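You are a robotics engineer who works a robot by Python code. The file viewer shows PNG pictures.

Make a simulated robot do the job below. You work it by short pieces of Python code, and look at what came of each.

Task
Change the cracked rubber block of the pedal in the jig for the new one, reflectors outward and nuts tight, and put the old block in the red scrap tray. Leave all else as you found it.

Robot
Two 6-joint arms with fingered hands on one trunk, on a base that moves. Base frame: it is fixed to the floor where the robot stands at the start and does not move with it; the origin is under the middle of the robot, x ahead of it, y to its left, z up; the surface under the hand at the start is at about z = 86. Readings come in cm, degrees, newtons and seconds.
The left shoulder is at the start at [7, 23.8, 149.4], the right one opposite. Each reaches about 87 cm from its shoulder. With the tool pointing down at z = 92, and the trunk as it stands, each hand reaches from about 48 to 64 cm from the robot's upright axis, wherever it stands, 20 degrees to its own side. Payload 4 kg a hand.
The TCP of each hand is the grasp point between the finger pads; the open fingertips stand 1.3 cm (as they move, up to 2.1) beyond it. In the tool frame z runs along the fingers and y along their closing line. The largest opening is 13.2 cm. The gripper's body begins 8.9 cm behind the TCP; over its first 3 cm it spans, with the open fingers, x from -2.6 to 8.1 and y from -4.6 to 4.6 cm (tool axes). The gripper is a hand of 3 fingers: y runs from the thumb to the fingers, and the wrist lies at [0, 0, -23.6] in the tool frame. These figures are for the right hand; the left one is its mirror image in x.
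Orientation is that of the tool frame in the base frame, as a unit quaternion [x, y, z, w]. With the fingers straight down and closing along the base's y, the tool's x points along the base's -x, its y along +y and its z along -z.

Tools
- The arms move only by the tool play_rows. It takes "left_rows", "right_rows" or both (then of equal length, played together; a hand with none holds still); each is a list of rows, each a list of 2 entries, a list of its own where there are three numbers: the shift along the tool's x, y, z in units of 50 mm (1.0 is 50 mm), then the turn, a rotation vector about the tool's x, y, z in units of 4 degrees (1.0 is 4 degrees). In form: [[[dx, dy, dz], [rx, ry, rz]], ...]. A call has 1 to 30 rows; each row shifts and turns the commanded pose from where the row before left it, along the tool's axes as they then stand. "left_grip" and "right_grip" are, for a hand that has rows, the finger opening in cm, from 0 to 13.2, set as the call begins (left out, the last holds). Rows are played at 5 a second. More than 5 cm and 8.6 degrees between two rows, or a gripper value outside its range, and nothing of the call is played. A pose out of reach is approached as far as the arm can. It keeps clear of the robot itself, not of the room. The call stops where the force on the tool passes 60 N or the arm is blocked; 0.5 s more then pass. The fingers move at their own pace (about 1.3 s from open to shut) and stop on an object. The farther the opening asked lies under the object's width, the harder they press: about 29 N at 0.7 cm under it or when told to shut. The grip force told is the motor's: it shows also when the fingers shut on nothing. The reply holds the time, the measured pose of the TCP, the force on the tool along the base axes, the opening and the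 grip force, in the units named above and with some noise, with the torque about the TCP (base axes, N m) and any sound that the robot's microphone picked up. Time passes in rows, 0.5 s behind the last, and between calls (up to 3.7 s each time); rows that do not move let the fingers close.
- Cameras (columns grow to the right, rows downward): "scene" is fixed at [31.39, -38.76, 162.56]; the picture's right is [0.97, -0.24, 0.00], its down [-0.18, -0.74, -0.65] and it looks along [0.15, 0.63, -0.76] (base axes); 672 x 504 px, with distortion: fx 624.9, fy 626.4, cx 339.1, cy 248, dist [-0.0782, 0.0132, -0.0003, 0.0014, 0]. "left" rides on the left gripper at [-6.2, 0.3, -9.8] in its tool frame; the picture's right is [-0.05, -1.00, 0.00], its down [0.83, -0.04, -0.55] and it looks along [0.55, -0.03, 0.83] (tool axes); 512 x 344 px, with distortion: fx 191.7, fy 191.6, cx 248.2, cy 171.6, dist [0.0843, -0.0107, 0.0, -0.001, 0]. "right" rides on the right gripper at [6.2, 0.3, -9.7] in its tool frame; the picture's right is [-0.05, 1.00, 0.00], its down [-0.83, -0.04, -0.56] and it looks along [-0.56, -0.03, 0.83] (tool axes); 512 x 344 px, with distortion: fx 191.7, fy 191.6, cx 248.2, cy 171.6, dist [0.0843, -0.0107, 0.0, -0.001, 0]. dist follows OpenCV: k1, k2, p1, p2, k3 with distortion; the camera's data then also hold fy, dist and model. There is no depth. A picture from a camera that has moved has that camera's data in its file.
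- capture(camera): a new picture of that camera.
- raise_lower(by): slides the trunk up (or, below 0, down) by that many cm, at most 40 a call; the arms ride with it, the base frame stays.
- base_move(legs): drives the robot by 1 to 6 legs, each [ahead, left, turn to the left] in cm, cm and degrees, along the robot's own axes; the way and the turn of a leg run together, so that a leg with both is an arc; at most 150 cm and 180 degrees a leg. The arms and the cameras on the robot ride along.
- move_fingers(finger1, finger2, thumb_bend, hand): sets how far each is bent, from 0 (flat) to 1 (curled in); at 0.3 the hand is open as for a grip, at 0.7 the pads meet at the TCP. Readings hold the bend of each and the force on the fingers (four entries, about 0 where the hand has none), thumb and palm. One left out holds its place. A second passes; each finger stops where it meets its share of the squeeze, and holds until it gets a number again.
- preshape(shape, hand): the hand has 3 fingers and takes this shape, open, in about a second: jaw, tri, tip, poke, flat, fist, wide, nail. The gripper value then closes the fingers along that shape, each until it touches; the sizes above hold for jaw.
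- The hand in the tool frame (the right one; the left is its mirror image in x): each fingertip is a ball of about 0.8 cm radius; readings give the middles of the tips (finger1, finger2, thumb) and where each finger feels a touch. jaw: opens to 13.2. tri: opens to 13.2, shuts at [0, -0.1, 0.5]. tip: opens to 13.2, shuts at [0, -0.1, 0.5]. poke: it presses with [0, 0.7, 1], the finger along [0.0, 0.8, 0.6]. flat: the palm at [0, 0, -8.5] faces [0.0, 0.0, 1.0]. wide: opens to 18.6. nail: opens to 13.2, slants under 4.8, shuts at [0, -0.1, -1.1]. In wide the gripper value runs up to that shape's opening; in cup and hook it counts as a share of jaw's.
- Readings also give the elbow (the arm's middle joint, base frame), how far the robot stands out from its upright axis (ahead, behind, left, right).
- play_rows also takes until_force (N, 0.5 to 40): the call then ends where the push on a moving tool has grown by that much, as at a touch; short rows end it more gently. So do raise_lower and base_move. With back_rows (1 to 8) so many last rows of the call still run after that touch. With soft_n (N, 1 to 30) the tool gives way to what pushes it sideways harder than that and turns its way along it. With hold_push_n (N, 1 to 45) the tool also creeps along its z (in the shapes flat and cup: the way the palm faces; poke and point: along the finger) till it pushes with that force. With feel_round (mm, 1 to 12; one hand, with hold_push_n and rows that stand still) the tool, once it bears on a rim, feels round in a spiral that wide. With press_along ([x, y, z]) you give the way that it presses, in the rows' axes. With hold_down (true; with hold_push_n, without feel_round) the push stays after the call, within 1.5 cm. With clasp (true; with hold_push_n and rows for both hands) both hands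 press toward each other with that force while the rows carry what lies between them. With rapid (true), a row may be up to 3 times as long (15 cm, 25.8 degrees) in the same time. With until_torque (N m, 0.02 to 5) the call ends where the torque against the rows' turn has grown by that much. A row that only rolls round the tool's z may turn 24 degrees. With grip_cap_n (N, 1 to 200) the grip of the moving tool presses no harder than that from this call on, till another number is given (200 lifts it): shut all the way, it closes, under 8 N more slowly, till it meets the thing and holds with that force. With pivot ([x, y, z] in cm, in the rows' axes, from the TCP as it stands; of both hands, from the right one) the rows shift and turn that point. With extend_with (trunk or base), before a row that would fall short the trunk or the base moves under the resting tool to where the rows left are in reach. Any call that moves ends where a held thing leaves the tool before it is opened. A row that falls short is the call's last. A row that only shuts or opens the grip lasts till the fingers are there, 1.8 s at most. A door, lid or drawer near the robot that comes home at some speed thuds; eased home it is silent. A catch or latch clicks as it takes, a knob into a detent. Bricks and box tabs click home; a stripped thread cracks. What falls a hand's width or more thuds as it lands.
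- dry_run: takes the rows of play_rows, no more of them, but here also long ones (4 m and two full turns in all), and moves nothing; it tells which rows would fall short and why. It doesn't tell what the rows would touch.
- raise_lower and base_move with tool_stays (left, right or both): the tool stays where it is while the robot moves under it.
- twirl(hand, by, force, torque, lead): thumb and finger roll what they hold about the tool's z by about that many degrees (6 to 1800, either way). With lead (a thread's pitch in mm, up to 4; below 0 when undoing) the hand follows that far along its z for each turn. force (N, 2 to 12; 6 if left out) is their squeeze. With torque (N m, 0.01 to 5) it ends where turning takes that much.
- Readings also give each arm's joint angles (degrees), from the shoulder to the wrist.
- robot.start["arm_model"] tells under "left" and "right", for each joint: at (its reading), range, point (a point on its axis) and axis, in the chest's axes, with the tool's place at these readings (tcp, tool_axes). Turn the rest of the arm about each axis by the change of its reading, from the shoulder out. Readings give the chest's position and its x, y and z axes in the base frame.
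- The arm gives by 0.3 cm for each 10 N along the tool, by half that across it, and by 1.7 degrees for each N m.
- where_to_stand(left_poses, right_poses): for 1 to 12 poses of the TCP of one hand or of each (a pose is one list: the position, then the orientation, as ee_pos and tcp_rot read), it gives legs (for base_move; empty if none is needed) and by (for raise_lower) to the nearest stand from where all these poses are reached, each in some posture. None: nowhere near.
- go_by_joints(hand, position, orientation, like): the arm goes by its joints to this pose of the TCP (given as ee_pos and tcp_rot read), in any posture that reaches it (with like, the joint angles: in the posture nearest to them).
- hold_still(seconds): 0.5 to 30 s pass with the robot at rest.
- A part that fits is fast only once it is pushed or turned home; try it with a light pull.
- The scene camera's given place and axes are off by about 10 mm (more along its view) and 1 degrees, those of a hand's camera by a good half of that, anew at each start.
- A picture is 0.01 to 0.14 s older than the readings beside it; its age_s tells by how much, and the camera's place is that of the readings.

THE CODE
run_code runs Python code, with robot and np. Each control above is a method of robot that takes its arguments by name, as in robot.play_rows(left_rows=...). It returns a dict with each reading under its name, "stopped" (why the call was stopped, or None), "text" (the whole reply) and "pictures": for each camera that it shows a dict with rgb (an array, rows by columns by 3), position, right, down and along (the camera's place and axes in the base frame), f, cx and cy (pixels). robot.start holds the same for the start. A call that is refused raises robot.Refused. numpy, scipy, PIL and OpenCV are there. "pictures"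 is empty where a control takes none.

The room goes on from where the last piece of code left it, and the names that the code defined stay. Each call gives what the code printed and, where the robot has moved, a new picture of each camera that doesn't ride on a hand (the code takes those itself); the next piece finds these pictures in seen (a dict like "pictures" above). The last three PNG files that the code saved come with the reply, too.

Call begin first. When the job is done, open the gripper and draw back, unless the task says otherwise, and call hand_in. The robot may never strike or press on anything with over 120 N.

Request:
begin()

```text
The code runs in /workdir/runs/start0.
time_s: 0.0
left_ee_pos: [53.96, 30.86, 109.37]
left_tcp_rot: [0.0, 1.0, 0.001, 0.0]
left_contact_force: [0.1, 0.1, -0.2]
left_wrist_torque: [-0.02, -0.03, 0.02]
left_width: 13.18
left_grip_force: 0.2
left_shape: jaw
left_bend: [0.3, 0.3, 0.3]
left_finger forces: [0.1, 0.0, 0.0, 0.0, 0.0, 0.0]
left_fingertips: [[-1.18, 7.38, 0.51], [1.17, 7.34, 0.51], [0.08, -7.53, 0.45]]
left_joint angles: [26.6, 11.2, 0.0, 88.3, 11.0, -114.8, 89.6]
left_elbow: [23.7, 30.08, 122.63]
right_ee_pos: [54.38, -17.37, 108.21]
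right_tcp_rot: [0.0, 1.0, 0.0, -0.001]
right_contact_force: [-0.3, -0.7, 0.7]
right_wrist_torque: [0.01, 0.05, 0.02]
right_width: 13.19
right_grip_force: 0.1
right_shape: jaw
right_bend: [0.3, 0.3, 0.3]
right_finger forces: [0.0, 0.0, 0.0, 0.0, 0.0, 0.1]
right_fingertips: [[1.19, 7.34, 0.48], [-1.2, 7.47, 0.48], [0.0, -7.52, 0.4]]
right_joint angles: [26.6, -9.8, 0.0, 86.0, -9.5, -112.6, -89.3]
right_elbow: [23.82, -18.37, 122.55]
trunk travel left (down, up): [-94.0, 0.0]
robot x, y, heading: [0.35, -0.0, 0.1]
stands out: [62.7, 23.5, 39.1, 30.0]
chest position: [0.42, -0.01, 149.36]
chest axes: [[1.0, 0.0, -0.0029], [0.0, 1.0, -0.0005], [0.0029, 0.0005, 1.0]]
at 0 s; pictures: scene
```

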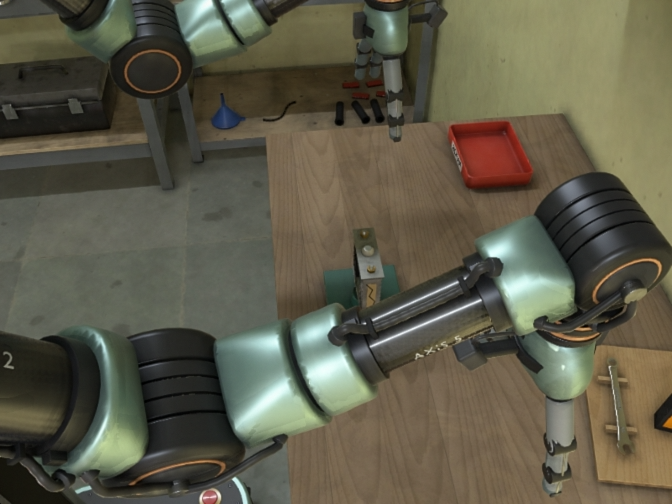

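```python
from PIL import Image
import cv2, json
def save(p,name,scale=2):
    im=Image.fromarray(p['rgb'])
    im=im.resize((int(im.width*scale),int(im.height*scale)),Image.LANCZOS)
    im.save(name)
for c in ['left','right']:
    r=robot.capture(camera=c)
    p=r['pictures'][c]
    save(p,c+'.png')
    print({k:v for k,v in p.items() if k!='rgb'})
print(r['text'])
print(robot.start.keys())
print(robot.start['arm_model'])
save(robot.start['pictures']['scene'],'scene.png')
```

```text
{'position': array([ 60.19,  31.05, 119.2 ]), 'right': array([ 5.110e-02, -9.987e-01,  3.000e-04]), 'down': array([-0.8292, -0.0422,  0.5573]), 'along': array([-0.5565, -0.0287, -0.8303]), 'f': 191.7, 'cx': 248.2, 'cy': 171.6, 'fy': 191.6, 'dist': array([ 0.0843, -0.0107,  0.    , -0.001 ,  0.    ]), 'model': 'radial', 'age_s': 0.026}
{'position': array([ 48.09, -17.05, 117.84]), 'right': array([ 0.0503,  0.9987, -0.0012]), 'down': array([ 0.831 , -0.0413,  0.5548]), 'along': array([ 0.554 , -0.0289, -0.832 ]), 'f': 191.7, 'cx': 248.2, 'cy': 171.6, 'fy': 191.6, 'dist': array([ 0.0843, -0.0107,  0.    , -0.001 ,  0.    ]), 'model': 'radial', 'age_s': 0.024}
taken
dict_keys(['stopped', 'text', 'time_s', 'left_ee_pos', 'left_tcp_rot', 'left_contact_force', 'left_wrist_torque', 'left_width', 'left_grip_force', 'left_shape', 'left_bend', 'left_finger forces', 'left_fingertips', 'left_joint angles', 'left_elbow', 'right_ee_pos', 'right_tcp_rot', 'right_contact_force', 'right_wrist_torque', 'right_width', 'right_grip_force', 'right_shape', 'right_bend', 'right_finger forces', 'right_fingertips', 'right_joint angles', 'right_elbow', 'trunk travel left (down, up)', 'robot x, y, heading', 'stands out', 'chest position', 'chest axes', 'pictures', 'arm_model'])
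{'left': {'at': [26.58, 11.18, 0.0, 88.26, 11.01, -114.77, 89.62], 'range': [[-66.0, 170.0], [-23.0, 147.0], [0.0, 0.0], [2.0, 144.0], [-164.0, 164.0], [-115.0, 115.0], [-172.0, 172.0]], 'point': [[6.57, 16.71, 0.07], [6.57, 23.69, 0.07], [10.81, 25.56, -8.35], [23.39, 29.92, -26.66], [33.78, 30.56, -25.05], [53.21, 30.68, -15.97], [53.24, 30.68, -21.47]], 'axis': [[0.0, -1.0, -0.0005], [0.893, -0.0002, 0.45], [0.0, 0.0, 0.0], [0.0872, -0.9809, -0.1736], [-0.906, -0.0057, -0.4232], [0.0065, -1.0, -0.0006], [-0.0047, -0.0006, 1.0]], 'slides': [False, False, False, False, False, False, False], 'tcp': [53.32, 30.69, -39.6], 'tool_axes': [[-1.0, 0.0001, -0.0047], [0.0001, 1.0, 0.0006], [0.0047, 0.0006, -1.0]]}, 'right': {'at': [26.63, -9.82, 0.0, 86.02, -9.51, -112.6, -89.26], 'range': [[-66.0, 170.0], [-23.0, 147.0], [0.0, 0.0], [2.0, 144.0], [-164.0, 164.0], [-115.0, 115.0], [-172.0, 172.0]], 'point': [[6.57, -16.86, 0.05], [6.57, -23.84, 0.05], [10.84, -22.2, -8.41], [23.48, -18.36, -26.79], [33.92, -17.73, -25.59], [53.68, -17.48, -17.25], [53.71, -17.48, -22.75]], 'axis': [[0.0, -1.0, -0.0005], [-0.8926, 0.0002, -0.4508], [0.0, 0.0, 0.0], [0.0769, -0.9853, -0.1528], [0.9213, 0.0116, 0.3887], [0.0128, -0.9999, -0.0005], [0.0048, 0.0006, -1.0]], 'slides': [False, False, False, False, False, False, False], 'tcp': [53.79, -17.47, -40.88], 'tool_axes': [[-1.0, 0.0001, -0.0048], [0.0001, 1.0, 0.0006], [0.0048, 0.0006, -1.0]]}}
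at 0 s; pictures: left.png, right.png, scene.png
```

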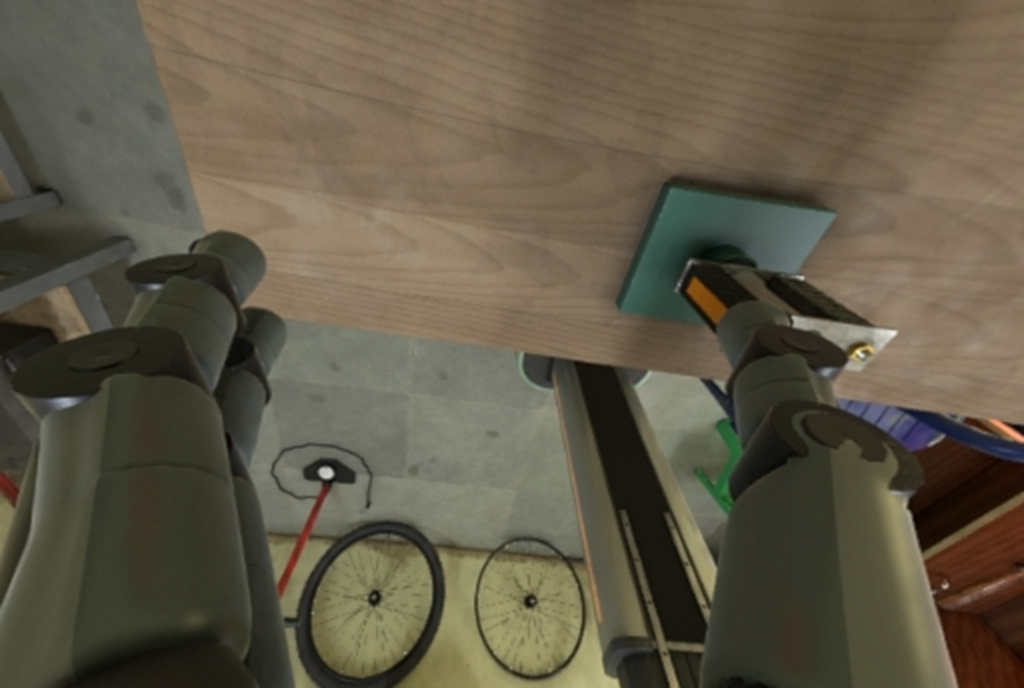

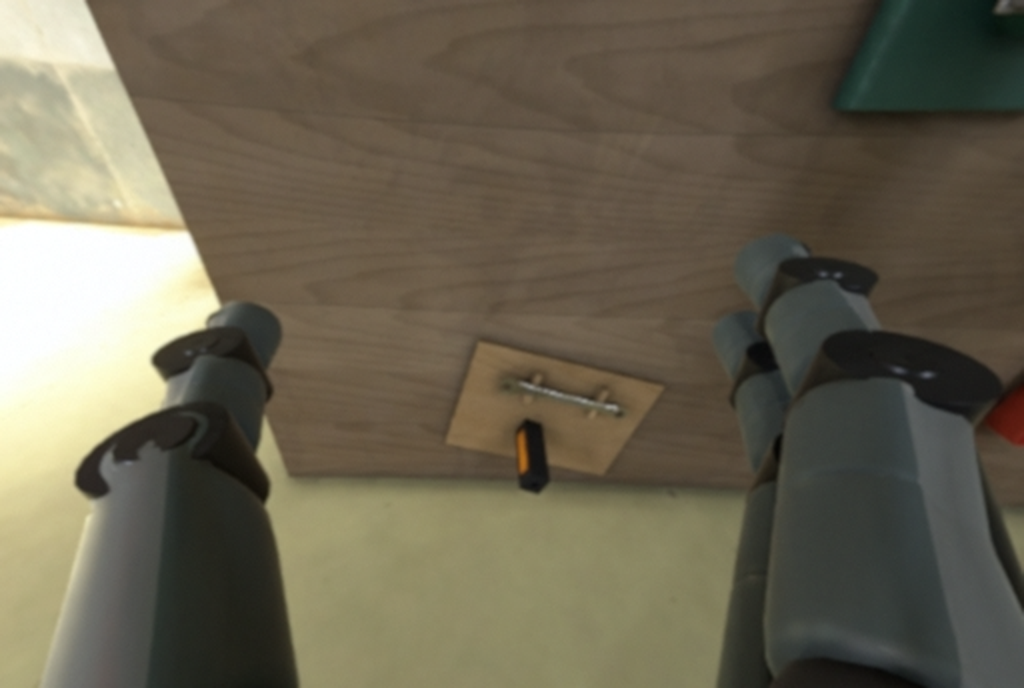

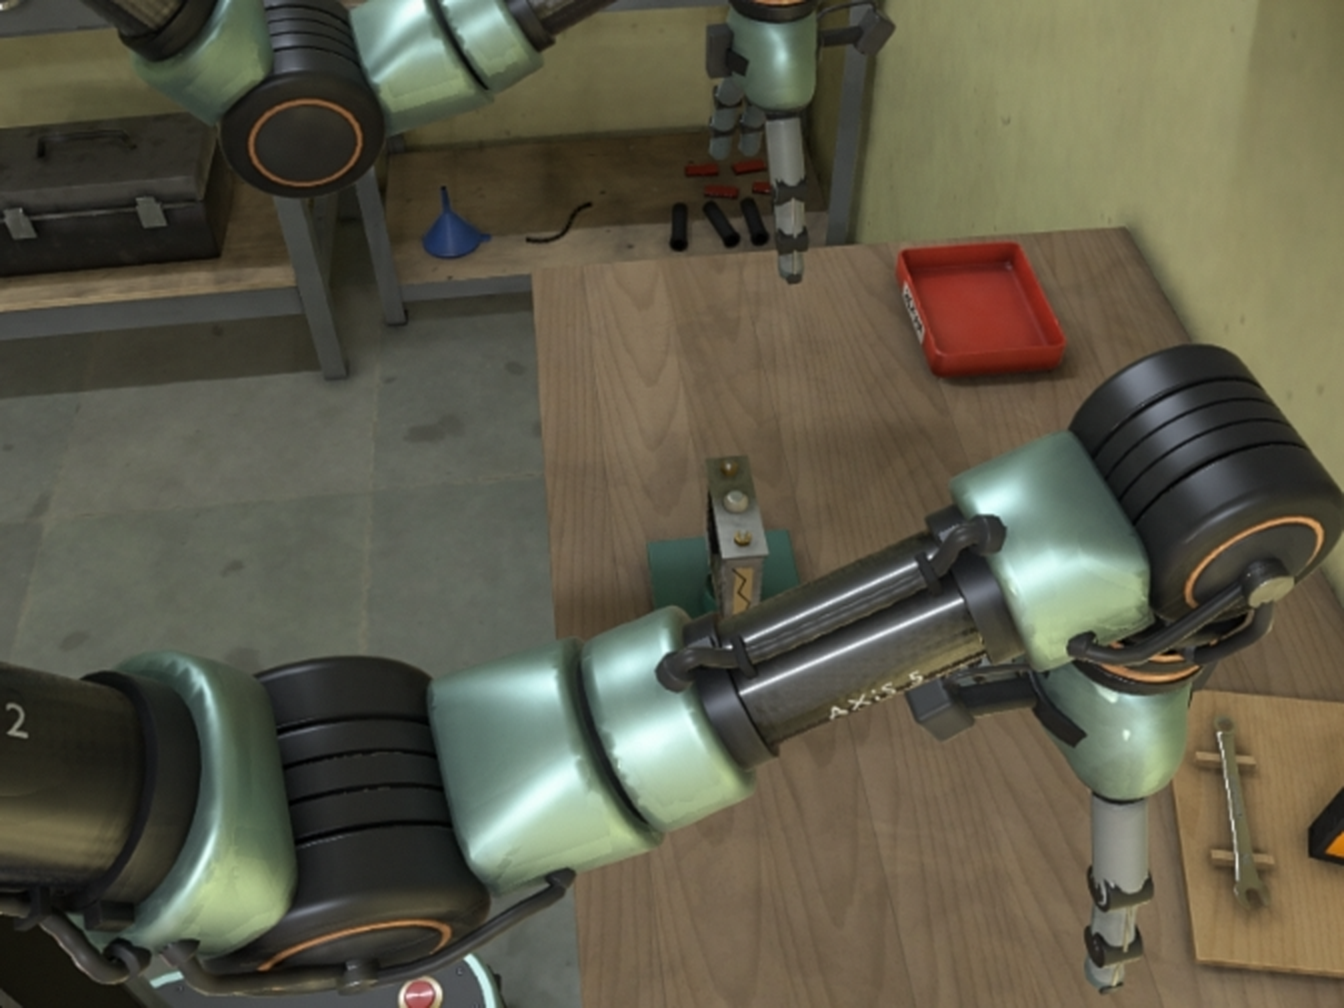

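```python
from scipy.spatial.transform import Rotation as Rot
np.set_printoptions(precision=2,suppress=True,linewidth=150)
def Kmat(p): return np.array([[p['f'],0,p['cx']],[0,p.get('fy',p['f']),p['cy']],[0,0,1.]])
def Rcam(p):
    M=np.array([p['right'],p['down'],p['along']],float).T
    U,_,Vt=np.linalg.svd(M); return U@Vt
def ray(p,u,v):
    n=cv2.undistortPoints(np.array([[[u,v]]],float),Kmat(p),np.array(p['dist'],float))[0,0]
    d=Rcam(p)@np.array([n[0],n[1],1.]); return np.array(p['position'],float),d/np.linalg.norm(d)
def onz(p,u,v,z):
    o,d=ray(p,u,v); return o+d*(z-o[2])/d[2]
def proj(p,X):
    X=np.atleast_2d(np.array(X,float)); Xc=(X-np.array(p['position']))@Rcam(p)
    uv,_=cv2.projectPoints(Xc,np.zeros(3),np.zeros(3),Kmat(p),np.array(p['dist'],float)); return uv[:,0,:]
def tri(obs):
    A=np.zeros((3,3));b=np.zeros(3);rs=[]
    for p,u,v in obs:
        o,d=ray(p,u,v);M=np.eye(3)-np.outer(d,d);A+=M;b+=M@o;rs.append((o,M))
    X=np.linalg.solve(A,b); return X,[round(float(np.linalg.norm(M@(X-o))),2) for o,M in rs]
def crop(p,u0,v0,u1,v1,name,s=6,grid=True):
    from PIL import ImageDraw
    im=Image.fromarray(p['rgb']).crop((u0,v0,u1,v1)).resize(((u1-u0)*s,(v1-v0)*s),Image.BICUBIC)
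    if grid:
        d=ImageDraw.Draw(im)
        st=10 if (u1-u0)<=160 else 20
        for u in range((u0//st+1)*st,u1,st):
            x=(u-u0+.5)*s; d.line([(x,0),(x,8)],fill=(255,255,0)); d.text((x+2,8),str(u),fill=(255,255,0))
        for v in range((v0//st+1)*st,v1,st):
            y=(v-v0+.5)*s; d.line([(0,y),(8,y)],fill=(255,255,0)); d.text((10,y-4),str(v),fill=(255,255,0))
    im.save(name)
S0=robot.start['pictures']['scene']
L0=robot.capture(camera='left')['pictures']['left']
R0=robot.capture(camera='right')['pictures']['right']
crop(S0,310,215,420,320,'a.png',8)
crop(L0,300,80,460,200,'b.png',6)
crop(R0,210,160,350,260,'c.png',7)
print('jig base corners scene',[onz(S0,u,v,87) for u,v in [(324,270),(395,266)]])
print('jig base left',[onz(L0,u,v,87) for u,v in [(334,91),(418,105),(308,154)]])
print('jig right',onz(R0,418,53,87))
print('board',[onz(R0,u,v,86.5) for u,v in [(239,171),(332,192),(302,236),(223,221)]])
print('tray',[onz(S0,u,v,89) for u,v in [(449,124),(510,121),(532,175),(465,180)]])
print('nut',tri([(S0,371,269),(L0,431,177)]))
```

```text
jig base corners scene [array([43.27, 20.14, 87.  ]), array([54.16, 18.31, 87.  ])]
jig base left [array([54.26, 17.46, 87.  ]), array([52.5 ,  4.01, 87.  ]), array([43.19, 18.84, 87.  ])]
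jig right [51.2   4.89 87.  ]
board [array([ 68.73, -19.93,  86.5 ]), array([74.92, -0.98, 86.5 ]), array([88.83, -5.75, 86.5 ]), array([ 82.63, -24.76,  86.5 ])]
tray [array([73.36, 47.02, 89.  ]), array([84.97, 45.25, 89.  ]), array([82.57, 30.51, 89.  ]), array([70.72, 32.02, 89.  ])]
nut (array([47.31,  8.89, 99.72]), [0.15, 0.15])
at 0 s; pictures: a.png, b.png, c.png
```

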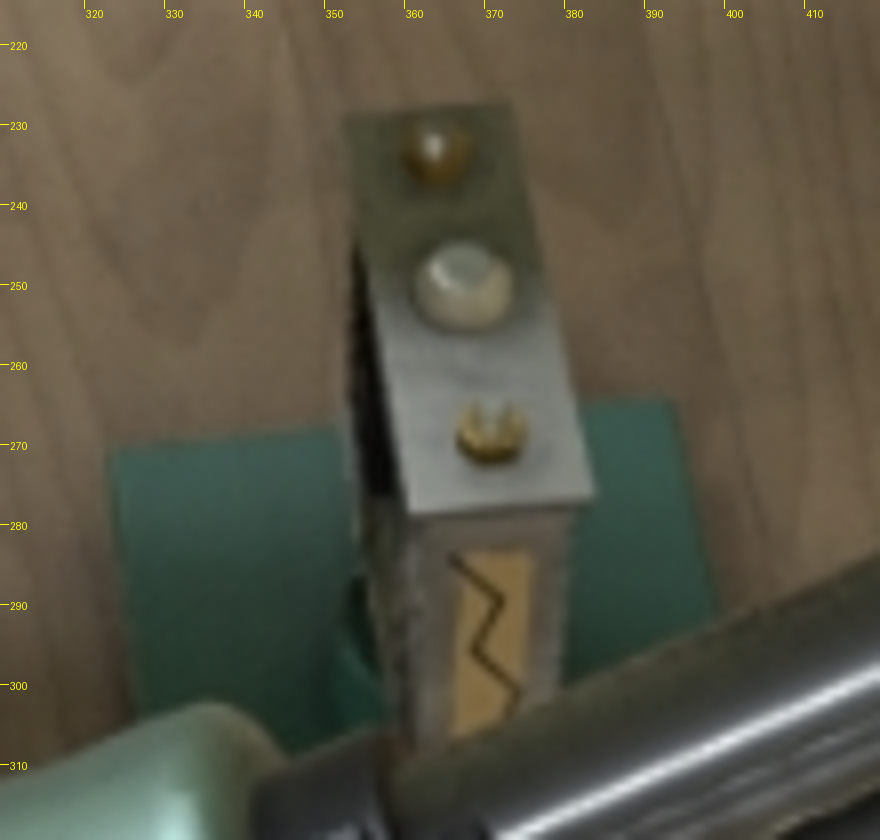

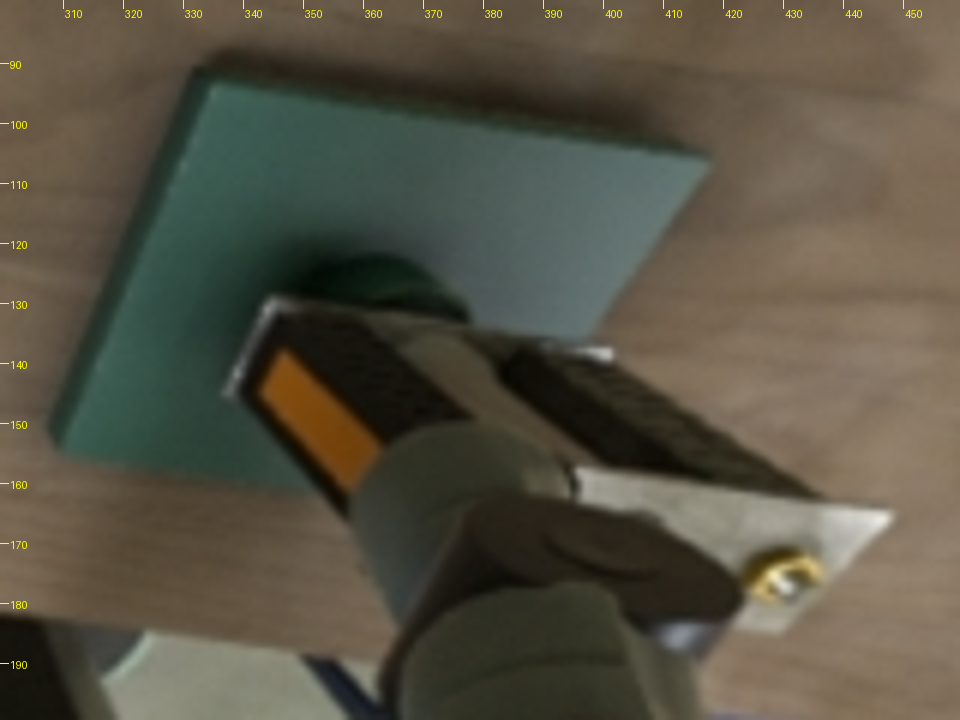

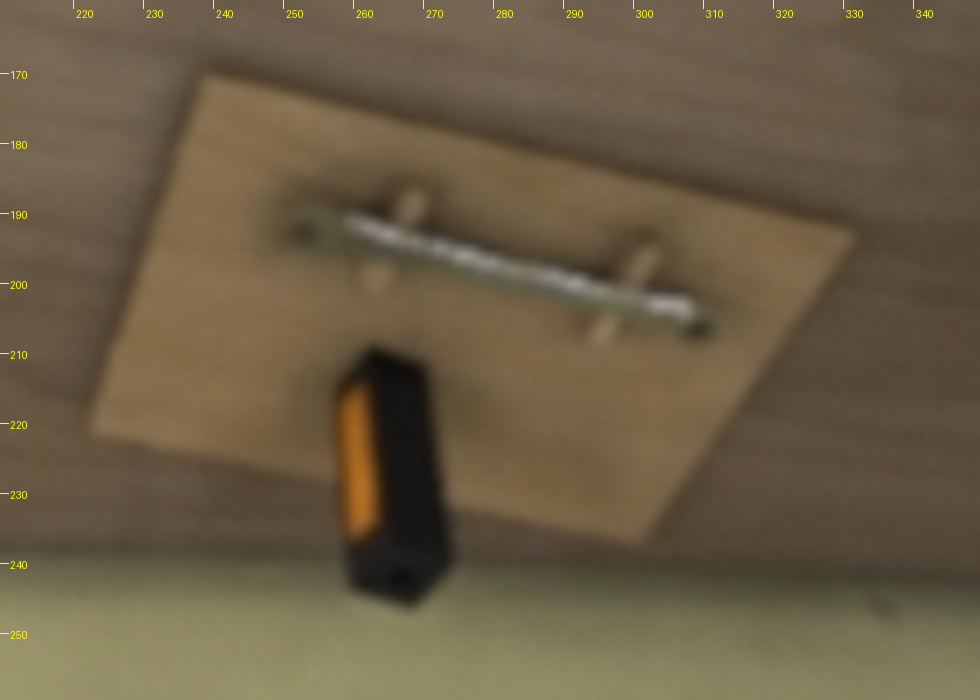

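```python
ST={'r':robot.start}
def upd(r):
    if 'right_ee_pos' in r: ST['r']=r
    return r
def pose(h):
    r=ST['r']; return np.array(r[h+'_ee_pos'],float),Rot.from_quat(r[h+'_tcp_rot'])
def mkrows(p0,q0,p1,q1,step=2.5,astep=6.,n=None):
    d=np.array(p1,float)-p0; rv=(q0.inv()*q1).as_rotvec(degrees=True)
    if n is None: n=max(1,int(np.ceil(np.linalg.norm(d)/step)),int(np.ceil(np.linalg.norm(rv)/astep)))
    rows=[];q=q0
    for i in range(n):
        s=q.inv().apply(d/n)/5.
        rows.append([[float(x) for x in s],[float(x) for x in rv/n/4.]])
        q=q*Rot.from_rotvec(rv/n,degrees=True)
    return rows
Z=[[0,0,0],[0,0,0]]
def brief(r,h):
    print(h,'t',r.get('time_s'),'pos',r[h+'_ee_pos'],'rot',r[h+'_tcp_rot'],'F',r[h+'_contact_force'],'T',r[h+'_wrist_torque'],'w',r[h+'_width'],'g',r[h+'_grip_force'],'stopped',r['stopped'])
def extra(r):
    keys=('time_s','left_','right_','trunk travel','robot x','stands out','chest ')
    for l in r['text'].split('\n'):
        if not l.startswith(keys): print('   >>',l)
def play(h,rows,grip=None,quiet=False,**kw):
    a={h+'_rows':rows}
    if grip is not None: a[h+'_grip']=grip
    r=upd(robot.play_rows(**a,**kw))
    if not quiet: brief(r,h); extra(r)
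    return r
def goto(h,p=None,q=None,grip=None,step=2.5,astep=6.,quiet=False,**kw):
    p0,q0=pose(h)
    if p is None: p=p0
    if q is None: q=q0
    rows=mkrows(p0,q0,p,q,step,astep)
    for i in range(0,len(rows),30):
        r=play(h,rows[i:i+30],grip,quiet=quiet,**kw)
        if r['stopped']: break
    return r
def dry(h,p,q=None):
    p0,q0=pose(h)
    if q is None:q=q0
    rows=mkrows(p0,q0,p,q,n=15)
    r=robot.dry_run(**{h+'_rows':rows}); print(r['text']); return r
QD=Rot.from_quat([0,1,0,0])
def qdown(yaw=0,tilt=None):
    q=Rot.from_euler('z',yaw,degrees=True)*QD
    if tilt is not None: q=Rot.from_rotvec(tilt,degrees=True)*q
    return q
def cap(c):
    return robot.capture(camera=c)['pictures'][c]
dry('right',[47.3,8.9,100])
dry('right',[47.3,8.9,110])
dry('right',[79,-14,92])
dry('left',[47.3,8.9,100])
dry('left',[77,39,96])
```

```text
right hand would fall short: row 1, 2, 3, 4, 5, 6, 7, 8, 9, 10, 11, 12, 13, 14, 15 (row 1: the arm would meet the robot's body; short by 0.4 cm and 0.0 degrees; no clear posture reaches the last pose from here; it does with the base 0.0 cm ahead and 30.0 to the left; with extend_with the robot looks for a place from which the rows are in reach)
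right fingertips at the last pose, as now bent (base frame): [[46.0, 16.2, 99.5], [48.4, 16.2, 99.5], [47.2, 1.3, 99.6]]
right hand would fall short: row 1, 2, 3, 4, 5, 6, 7, 8, 9, 10, 11, 12, 13, 14, 15 (row 1: the arm would meet the robot's body; short by 0.3 cm and 0.0 degrees; no clear posture reaches the last pose from here; it does with the base 0.0 cm ahead and 45.0 to the left; with extend_with the robot looks for a place from which the rows are in reach)
right fingertips at the last pose, as now bent (base frame): [[46.0, 16.2, 109.6], [48.4, 16.2, 109.6], [47.2, 1.3, 109.7]]
right hand would fall short: row 7, 8, 9, 10, 11, 12, 13, 14, 15 (row 7: the arm is stretched; short by 0.5 cm and 0.0 degrees; no clear posture reaches the last pose from here; it does with the base 20.0 cm ahead and 0.0 to the left and the trunk moved by -15.0; with extend_with the robot looks for a place from which the rows are in reach)
right fingertips at the last pose, as now bent (base frame): [[77.7, -6.7, 91.6], [80.1, -6.7, 91.6], [78.9, -21.6, 91.7]]
left hand would fall short: row 9, 10, 11, 12, 13, 14, 15 (row 9: the arm would meet the robot's body; short by 0.7 cm and 0.0 degrees; no clear posture reaches the last pose from here; it does with the base -7.1 cm ahead and -7.1 to the left; it does with the tool turned by [-30.0, 0.0, 0.0] degrees about the base axes; with extend_with the robot looks for a place from which the rows are in reach)
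left fingertips at the last pose, as now bent (base frame): [[48.4, 16.1, 99.7], [46.0, 16.1, 99.7], [47.2, 1.2, 99.8]]
left hand would fall short: row 8, 9, 10, 11, 12, 13, 14, 15 (row 8: the arm is stretched; short by 0.7 cm and 0.0 degrees; no clear posture reaches the last pose from here; it does with the base 20.0 cm ahead and 0.0 to the left and the trunk moved by -15.0; with extend_with the robot looks for a place from which the rows are in reach)
left fingertips at the last pose, as now bent (base frame): [[78.1, 46.2, 95.7], [75.7, 46.2, 95.7], [76.9, 31.3, 95.8]]
at 0 s; pictures: scene
```

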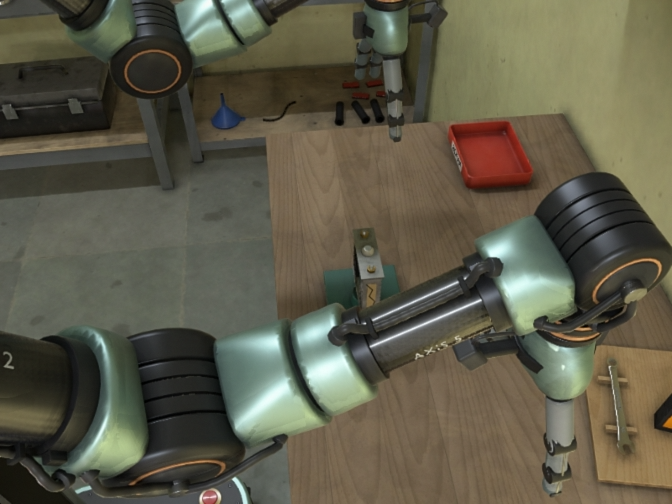

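```python
from scipy.optimize import least_squares
AM=robot.start['arm_model']
def fk(h,qd,full=False):
    m=AM[h]; Rm=np.eye(3); t=np.zeros(3); pts=[]
    for i in range(7):
        ax=np.array(m['axis'][i]); pt=np.array(m['point'][i])
        pts.append(Rm@pt+t)
        if np.linalg.norm(ax)<.5: continue
        Ri=Rot.from_rotvec(ax/np.linalg.norm(ax)*np.radians(qd[i]-m['at'][i])).as_matrix()
        t=t+Rm@(pt-Ri@pt); Rm=Rm@Ri
    p=Rm@np.array(m['tcp'])+t; A=Rm@np.array(m['tool_axes']).T
    return (p,A,pts) if full else (p,A)
IDX=[0,1,3,4,5,6]
def ik(h,pc,Rc,q0=None):
    m=AM[h]; lo=np.array([m['range'][i][0] for i in IDX]); hi=np.array([m['range'][i][1] for i in IDX])
    x0=np.array(q0 if q0 is not None else m['at'])[IDX]; x0=np.clip(x0,lo+.1,hi-.1)
    def f(x):
        q=np.zeros(7);q[IDX]=x;p,A=fk(h,q)
        return np.r_[p-pc,20*Rot.from_matrix(A.T@Rc).as_rotvec()]
    s=least_squares(f,x0,bounds=(lo,hi),max_nfev=40); q=np.zeros(7);q[IDX]=s.x
    return q,np.linalg.norm(s.fun)
import time;t0=time.time()
for dz in [-49.4,-39.4,-59.4]:
    print('right, tool z rel chest',dz)
    print('     ',' '.join('%5d'%y for y in range(-50,11,10)))
    for x in range(40,76,5):
        row=[]
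        for y in range(-50,11,10):
            q,e=ik('right',np.array([x,y,dz]),QD.as_matrix())
            row.append('%5d'%q[5] if e<.1 else '    .')
        print('%5d'%x,' '.join(row))
print(time.time()-t0)
```

```text
right, tool z rel chest -49.4
        -50   -40   -30   -20   -10     0    10
   40   -86   -96  -105  -106     .     .     .
   45   -90   -98  -104  -105     .     .     .
   50   -90   -97  -101  -102   -98     .     .
   55   -86   -93   -97   -98   -94     .     .
   60     .   -85   -90   -91   -87   -71     .
   65     .     .     .   -71     .     .     .
   70     .     .     .     .     .     .     .
   75     .     .     .     .     .     .     .
right, tool z rel chest -39.4
        -50   -40   -30   -20   -10     0    10
   40   -90  -106     .     .     .     .     .
   45  -101  -111     .     .     .     .     .
   50  -104  -112     .     .     .     .     .
   55  -102  -109  -113  -114  -110     .     .
   60   -95  -103  -107  -108  -104     .     .
   65     .   -91   -98   -98   -94     .     .
   70     .     .     .     .     .     .     .
   75     .     .     .     .     .     .     .
right, tool z rel chest -59.4
        -50   -40   -30   -20   -10     0    10
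   40   -76   -82   -87   -88   -84     .     .
   45   -76   -82   -86   -87   -83     .     .
   50   -72   -79   -83   -84   -81     .     .
   55     .   -72   -77   -78   -74     .     .
   60     .     .     .     .     .     .     .
   65     .     .     .     .     .     .     .
   70     .     .     .     .     .     .     .
   75     .     .     .     .     .     .     .
18.6982843875885
at 0 s; pictures: none, as the robot has not moved
```

```python
for n,(u,v) in dict(green=(360,235),green2=(360,212),pump=(163,236),wheel=(265,270),baseL=(259,180),baseR=(324,187),blue=(352,190),cab=(470,260),cab2=(455,235)).items():
    print(n,onz(L0,u,v,0),onz(L0,u,v,20))
print('table edge',onz(L0,130,155,86),onz(L0,500,208,86),onz(L0,70,5,86))
print('table scene',onz(S0,266,134,86),onz(S0,564,114,86),onz(S0,289,500,86))
print('table right cam',onz(R0,145,238,86),onz(R0,45,5,86))
crop(L0,230,160,512,344,'a.png',4)
crop(S0,0,440,300,504,'b.png',4)
```

```text
green [-84.97 -79.95  -0.  ] [-60.61 -61.33  20.  ]
green2 [-55.98 -69.56  -0.  ] [-36.48 -52.68  20.  ]
pump [-96.37 102.87   0.  ] [-70.1   90.82  20.  ]
wheel [-149.88    1.59    0.  ] [-114.63    6.53   20.  ]
baseL [-27.08  18.21   0.  ] [-12.44  20.36  20.  ]
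baseR [-31.18 -33.     0.  ] [-15.85 -22.25  20.  ]
blue [-32.89 -55.05   0.  ] [-17.27 -40.61  20.  ]
cab [-111.03 -191.27    0.  ] [ -82.3  -153.97   20.  ]
cab2 [ -77.3  -157.53    0.  ] [ -54.23 -125.89   20.  ]
table edge [40.61 52.7  86.  ] [ 31.27 -24.71  86.  ] [61.71 53.24 86.  ]
table scene [39.92 55.89 86.  ] [98.78 48.33 86.  ] [ 31.44 -12.73  86.  ]
table right cam [ 87.92 -44.86  86.  ] [ 44.38 -40.98  86.  ]
at 0 s; pictures: a.png, b.png
```

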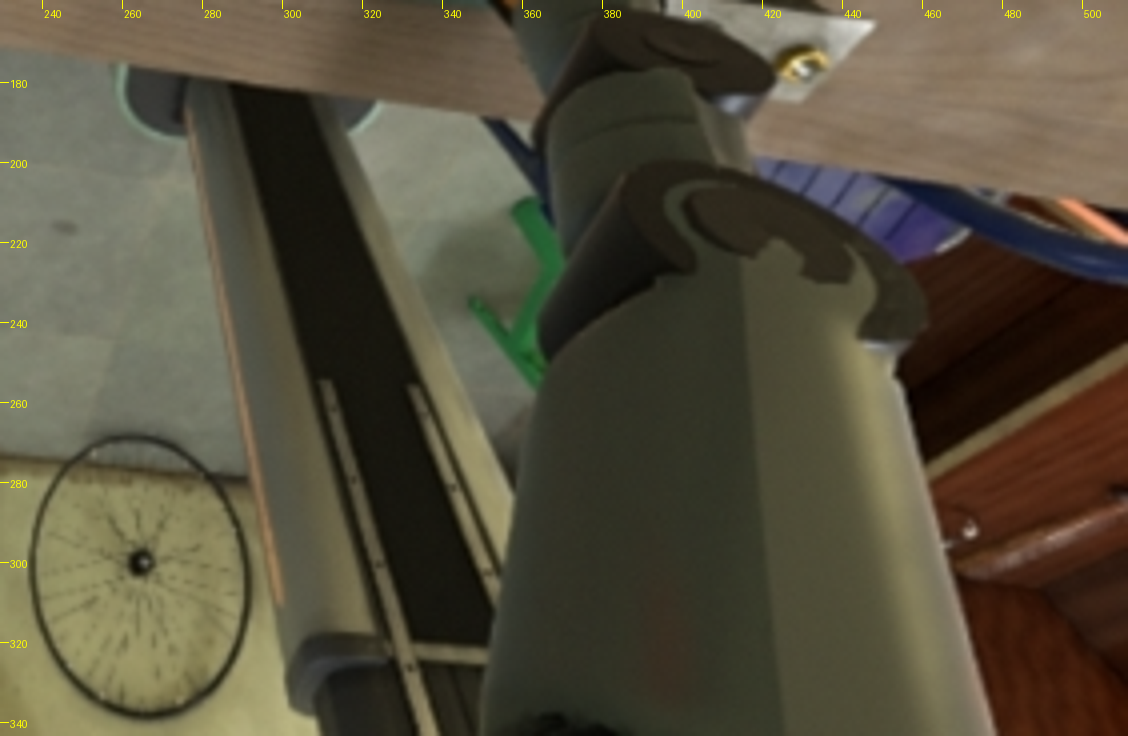

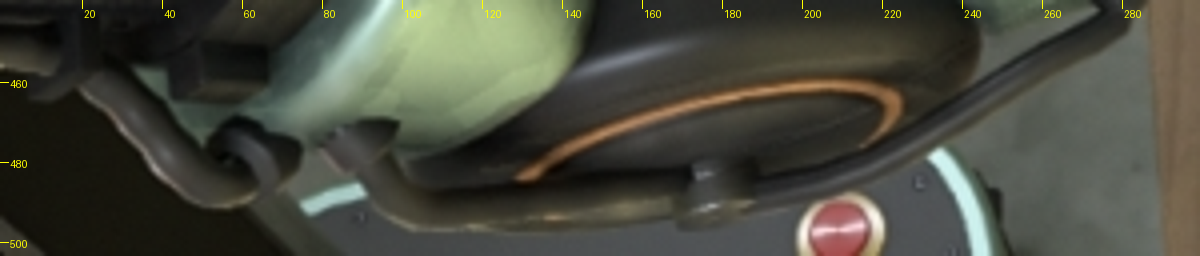

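```python
r=goto('right',[52,-36,106],qdown(-75))
print(r['right_joint angles'])
p=cap('right'); save(p,'a.png'); P1=p
```

```text
right t 3.7 pos [51.99, -36.08, 105.98] rot [0.608, 0.794, 0.001, 0.001] F [0.4, -0.7, 0.3] T [-0.02, -0.01, -0.01] w 13.19 g 0.1 stopped None
   >> right joints allow a turn about the tool's z of: [180.0, -150.0]
[21.3, 19.5, 0.0, 87.3, 19.1, -108.4, -16.0]
at 4 s; pictures: scene, a.png
```

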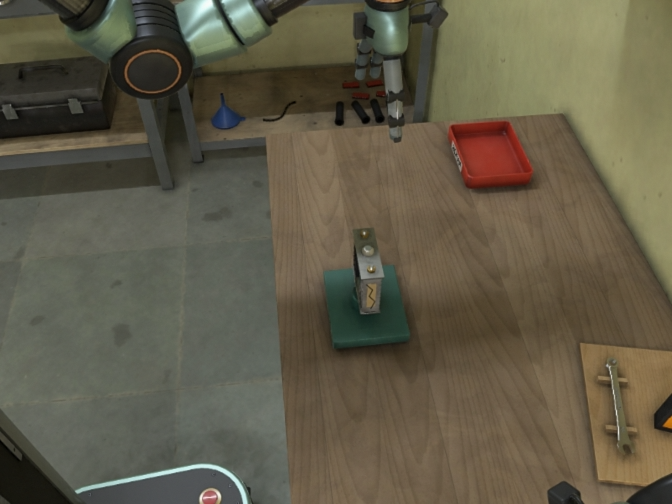

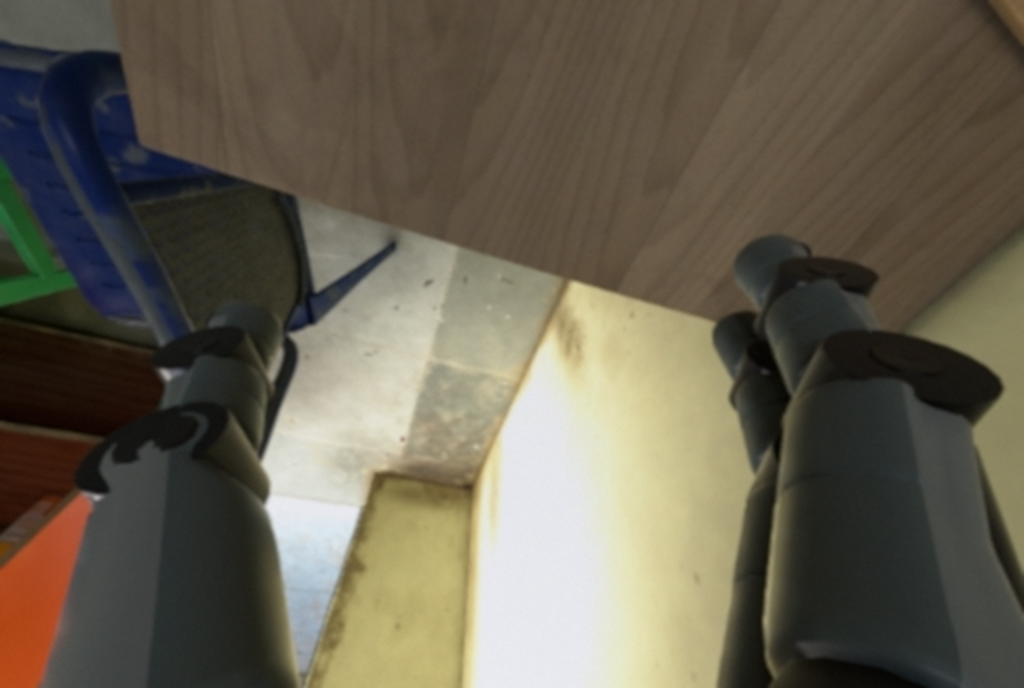

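```python
r=goto('right',[50,-36,106],qdown(-165))
p=cap('right'); save(p,'a.png'); P2=p
```

```text
right t 7.4 pos [49.86, -35.91, 106.07] rot [0.992, 0.129, -0.003, 0.0] F [0.5, 0.6, -0.4] T [0.0, 0.01, 0.0] w 13.19 g 0.0 stopped None
   >> right joints allow a turn about the tool's z of: [90.0, -240.0]
at 7 s; pictures: scene, a.png
```

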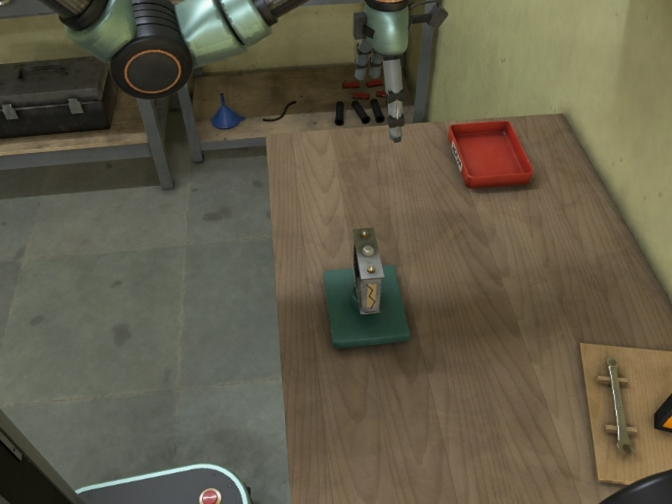

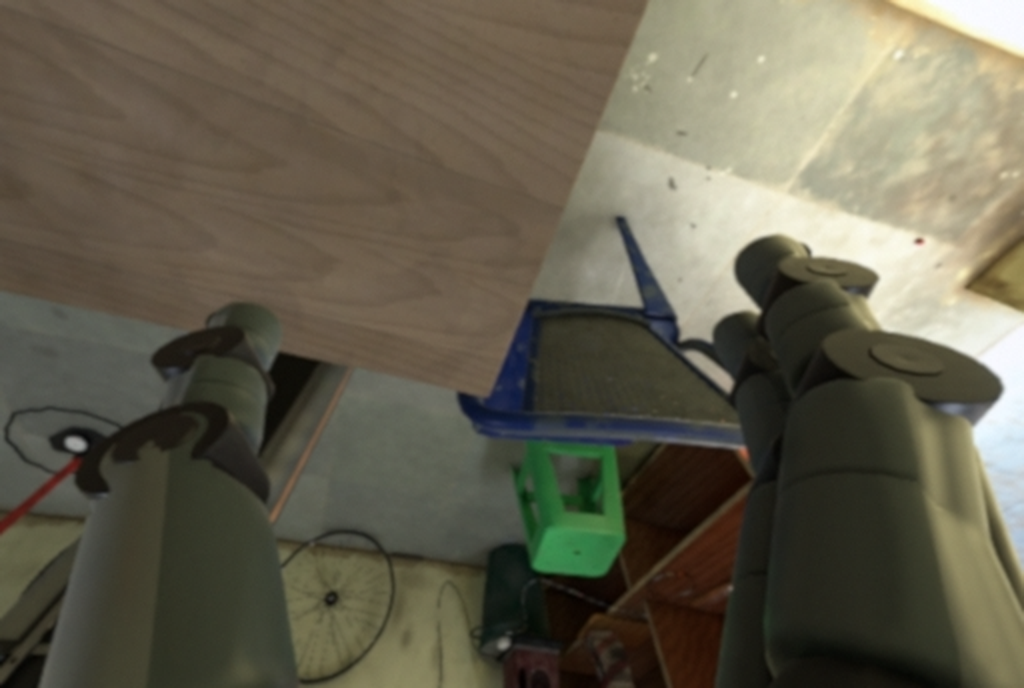

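```python
print('front leg foot',onz(P2,310,108,0), onz(P1,197,121,0))
print('table corner',tri([(P2,244,198),(P1,71,73)]))
print('seat corner',tri([(P2,327,157),(P1,155,152)]))
for z in (45,60,80,85): print(z,onz(P2,230,200,z),onz(P2,265,151,z),onz(P1,25,30,z),onz(P1,0,20,z))
print('rear leg by left cam', onz(L0,348,188,0),onz(L0,348,188,20),onz(L0,362,210,40))
```

```text
front leg foot [ 30.91 -76.72   0.  ] [ 28.74 -75.67   0.  ]
table corner (array([ 26.37, -39.89,  82.47]), [0.2, 0.2])
seat corner (array([ 14.71, -85.3 ,  27.56]), [0.38, 0.38])
45 [ -9.29 -39.02  45.  ] [ 20.65 -49.01  45.  ] [ -9.52 -42.87  45.  ] [-14.66 -42.08  45.  ]
60 [  4.56 -38.09  60.  ] [ 28.14 -45.96  60.  ] [  3.2  -40.13  60.  ] [ -0.85 -39.51  60.  ]
80 [ 23.03 -36.85  80.  ] [ 38.14 -41.9   80.  ] [ 20.17 -36.48  80.  ] [ 17.57 -36.09  80.  ]
85 [ 27.65 -36.54  85.  ] [ 40.63 -40.88  85.  ] [ 24.41 -35.57  85.  ] [ 22.18 -35.23  85.  ]
rear leg by left cam [-31.1 -51.4   0. ] [-15.79 -37.56  20.  ] [-15.39 -36.3   40.  ]
at 7 s; pictures: none, as the robot has not moved
```

```python
r=goto('right',[54,-22,107],qdown(-60),astep=8)
r=upd(robot.base_move(legs=[[-9,0,0],[0,0,-11]]))
print(r['text'])
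p=cap('left'); save(p,'a.png'); L1=p
```

```text
right t 10.8 pos [53.94, -22.0, 106.94] rot [0.499, 0.867, 0.0, 0.003] F [-0.3, 0.3, -0.1] T [0.03, -0.04, -0.04] w 13.19 g 0.1 stopped None
   >> right joints allow a turn about the tool's z of: [200.0, -140.0]
time_s: 13.1
left_ee_pos: [49.84, 19.91, 109.47]
left_tcp_rot: [0.095, 0.996, 0.0, -0.001]
left_contact_force: [0.1, -0.1, -0.6]
left_wrist_torque: [0.03, 0.02, 0.0]
left_width: 13.18
left_grip_force: 0.1
left_shape: jaw
left_bend: [0.3, 0.3, 0.3]
left_finger forces: [0.1, 0.1, 0.0, 0.1, 0.0, 0.0]
left_fingertips: [[-1.18, 7.38, 0.51], [1.17, 7.34, 0.51], [0.08, -7.53, 0.45]]
left_joint angles: [26.5, 11.2, 0.0, 88.3, 11.0, -114.8, 89.6]
left_elbow: [20.14, 24.95, 122.5]
right_ee_pos: [39.77, -31.83, 107.06]
right_tcp_rot: [0.58, 0.815, 0.0, 0.002]
right_contact_force: [-0.2, 0.1, 0.5]
right_wrist_torque: [0.03, 0.04, -0.03]
right_width: 13.19
right_grip_force: 0.1
right_shape: jaw
right_bend: [0.3, 0.3, 0.3]
right_finger forces: [0.0, 0.0, 0.0, 0.0, 0.1, 0.1]
right_fingertips: [[1.19, 7.34, 0.48], [-1.2, 7.47, 0.48], [0.0, -7.52, 0.4]]
right_joint angles: [24.9, -2.8, 0.0, 87.4, -2.7, -112.0, -29.9]
right_elbow: [9.72, -25.94, 121.85]
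trunk travel left (down, up): [-94.0, 0.0]
robot x, y, heading: [-8.95, -0.02, -10.9]
stands out: [62.5, 26.3, 39.0, 29.6]
chest position: [-8.77, -0.15, 149.39]
chest axes: [[0.9819, -0.1894, -0.0016], [0.1894, 0.9819, 0.0005], [0.0015, -0.0008, 1.0]]
at 13 s; pictures: scene, a.png
```

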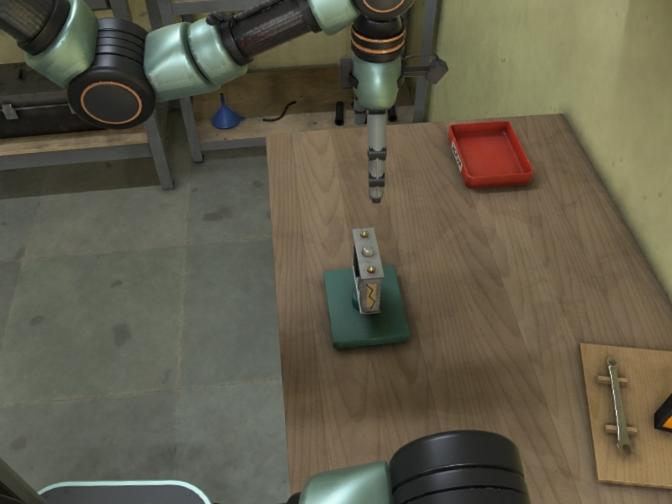

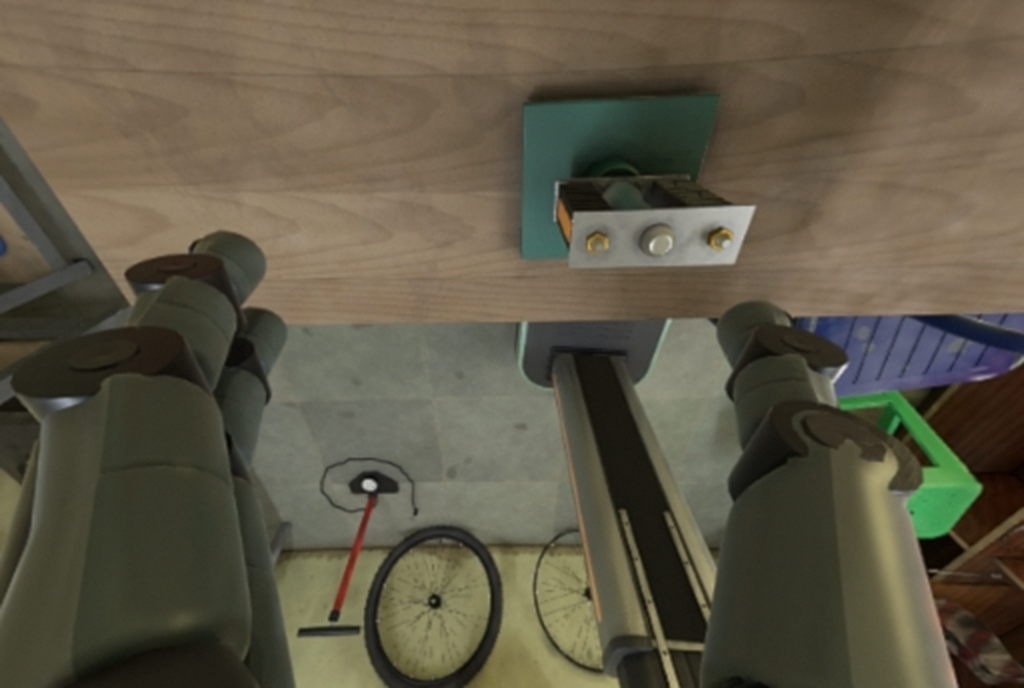

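```python
crop(L1,255,70,395,150,'a.png',8)
r=goto('left',[48,12,105],qdown(-8))
print(r['left_joint angles'])
L2=cap('left'); save(L2,'b.png'); crop(L2,170,90,350,210,'c.png',6)
```

```text
left t 15.0 pos [47.85, 12.11, 105.06] rot [0.072, 0.997, -0.001, 0.001] F [0.1, -0.2, 0.4] T [0.01, 0.01, 0.0] w 13.18 g 0.1 stopped None
   >> left joints allow a turn about the tool's z of: [260.0, -80.0]
[22.9, -1.7, 0.0, 86.6, -1.6, -109.3, 92.8]
at 15 s; pictures: scene, a.png, b.png, c.png
```

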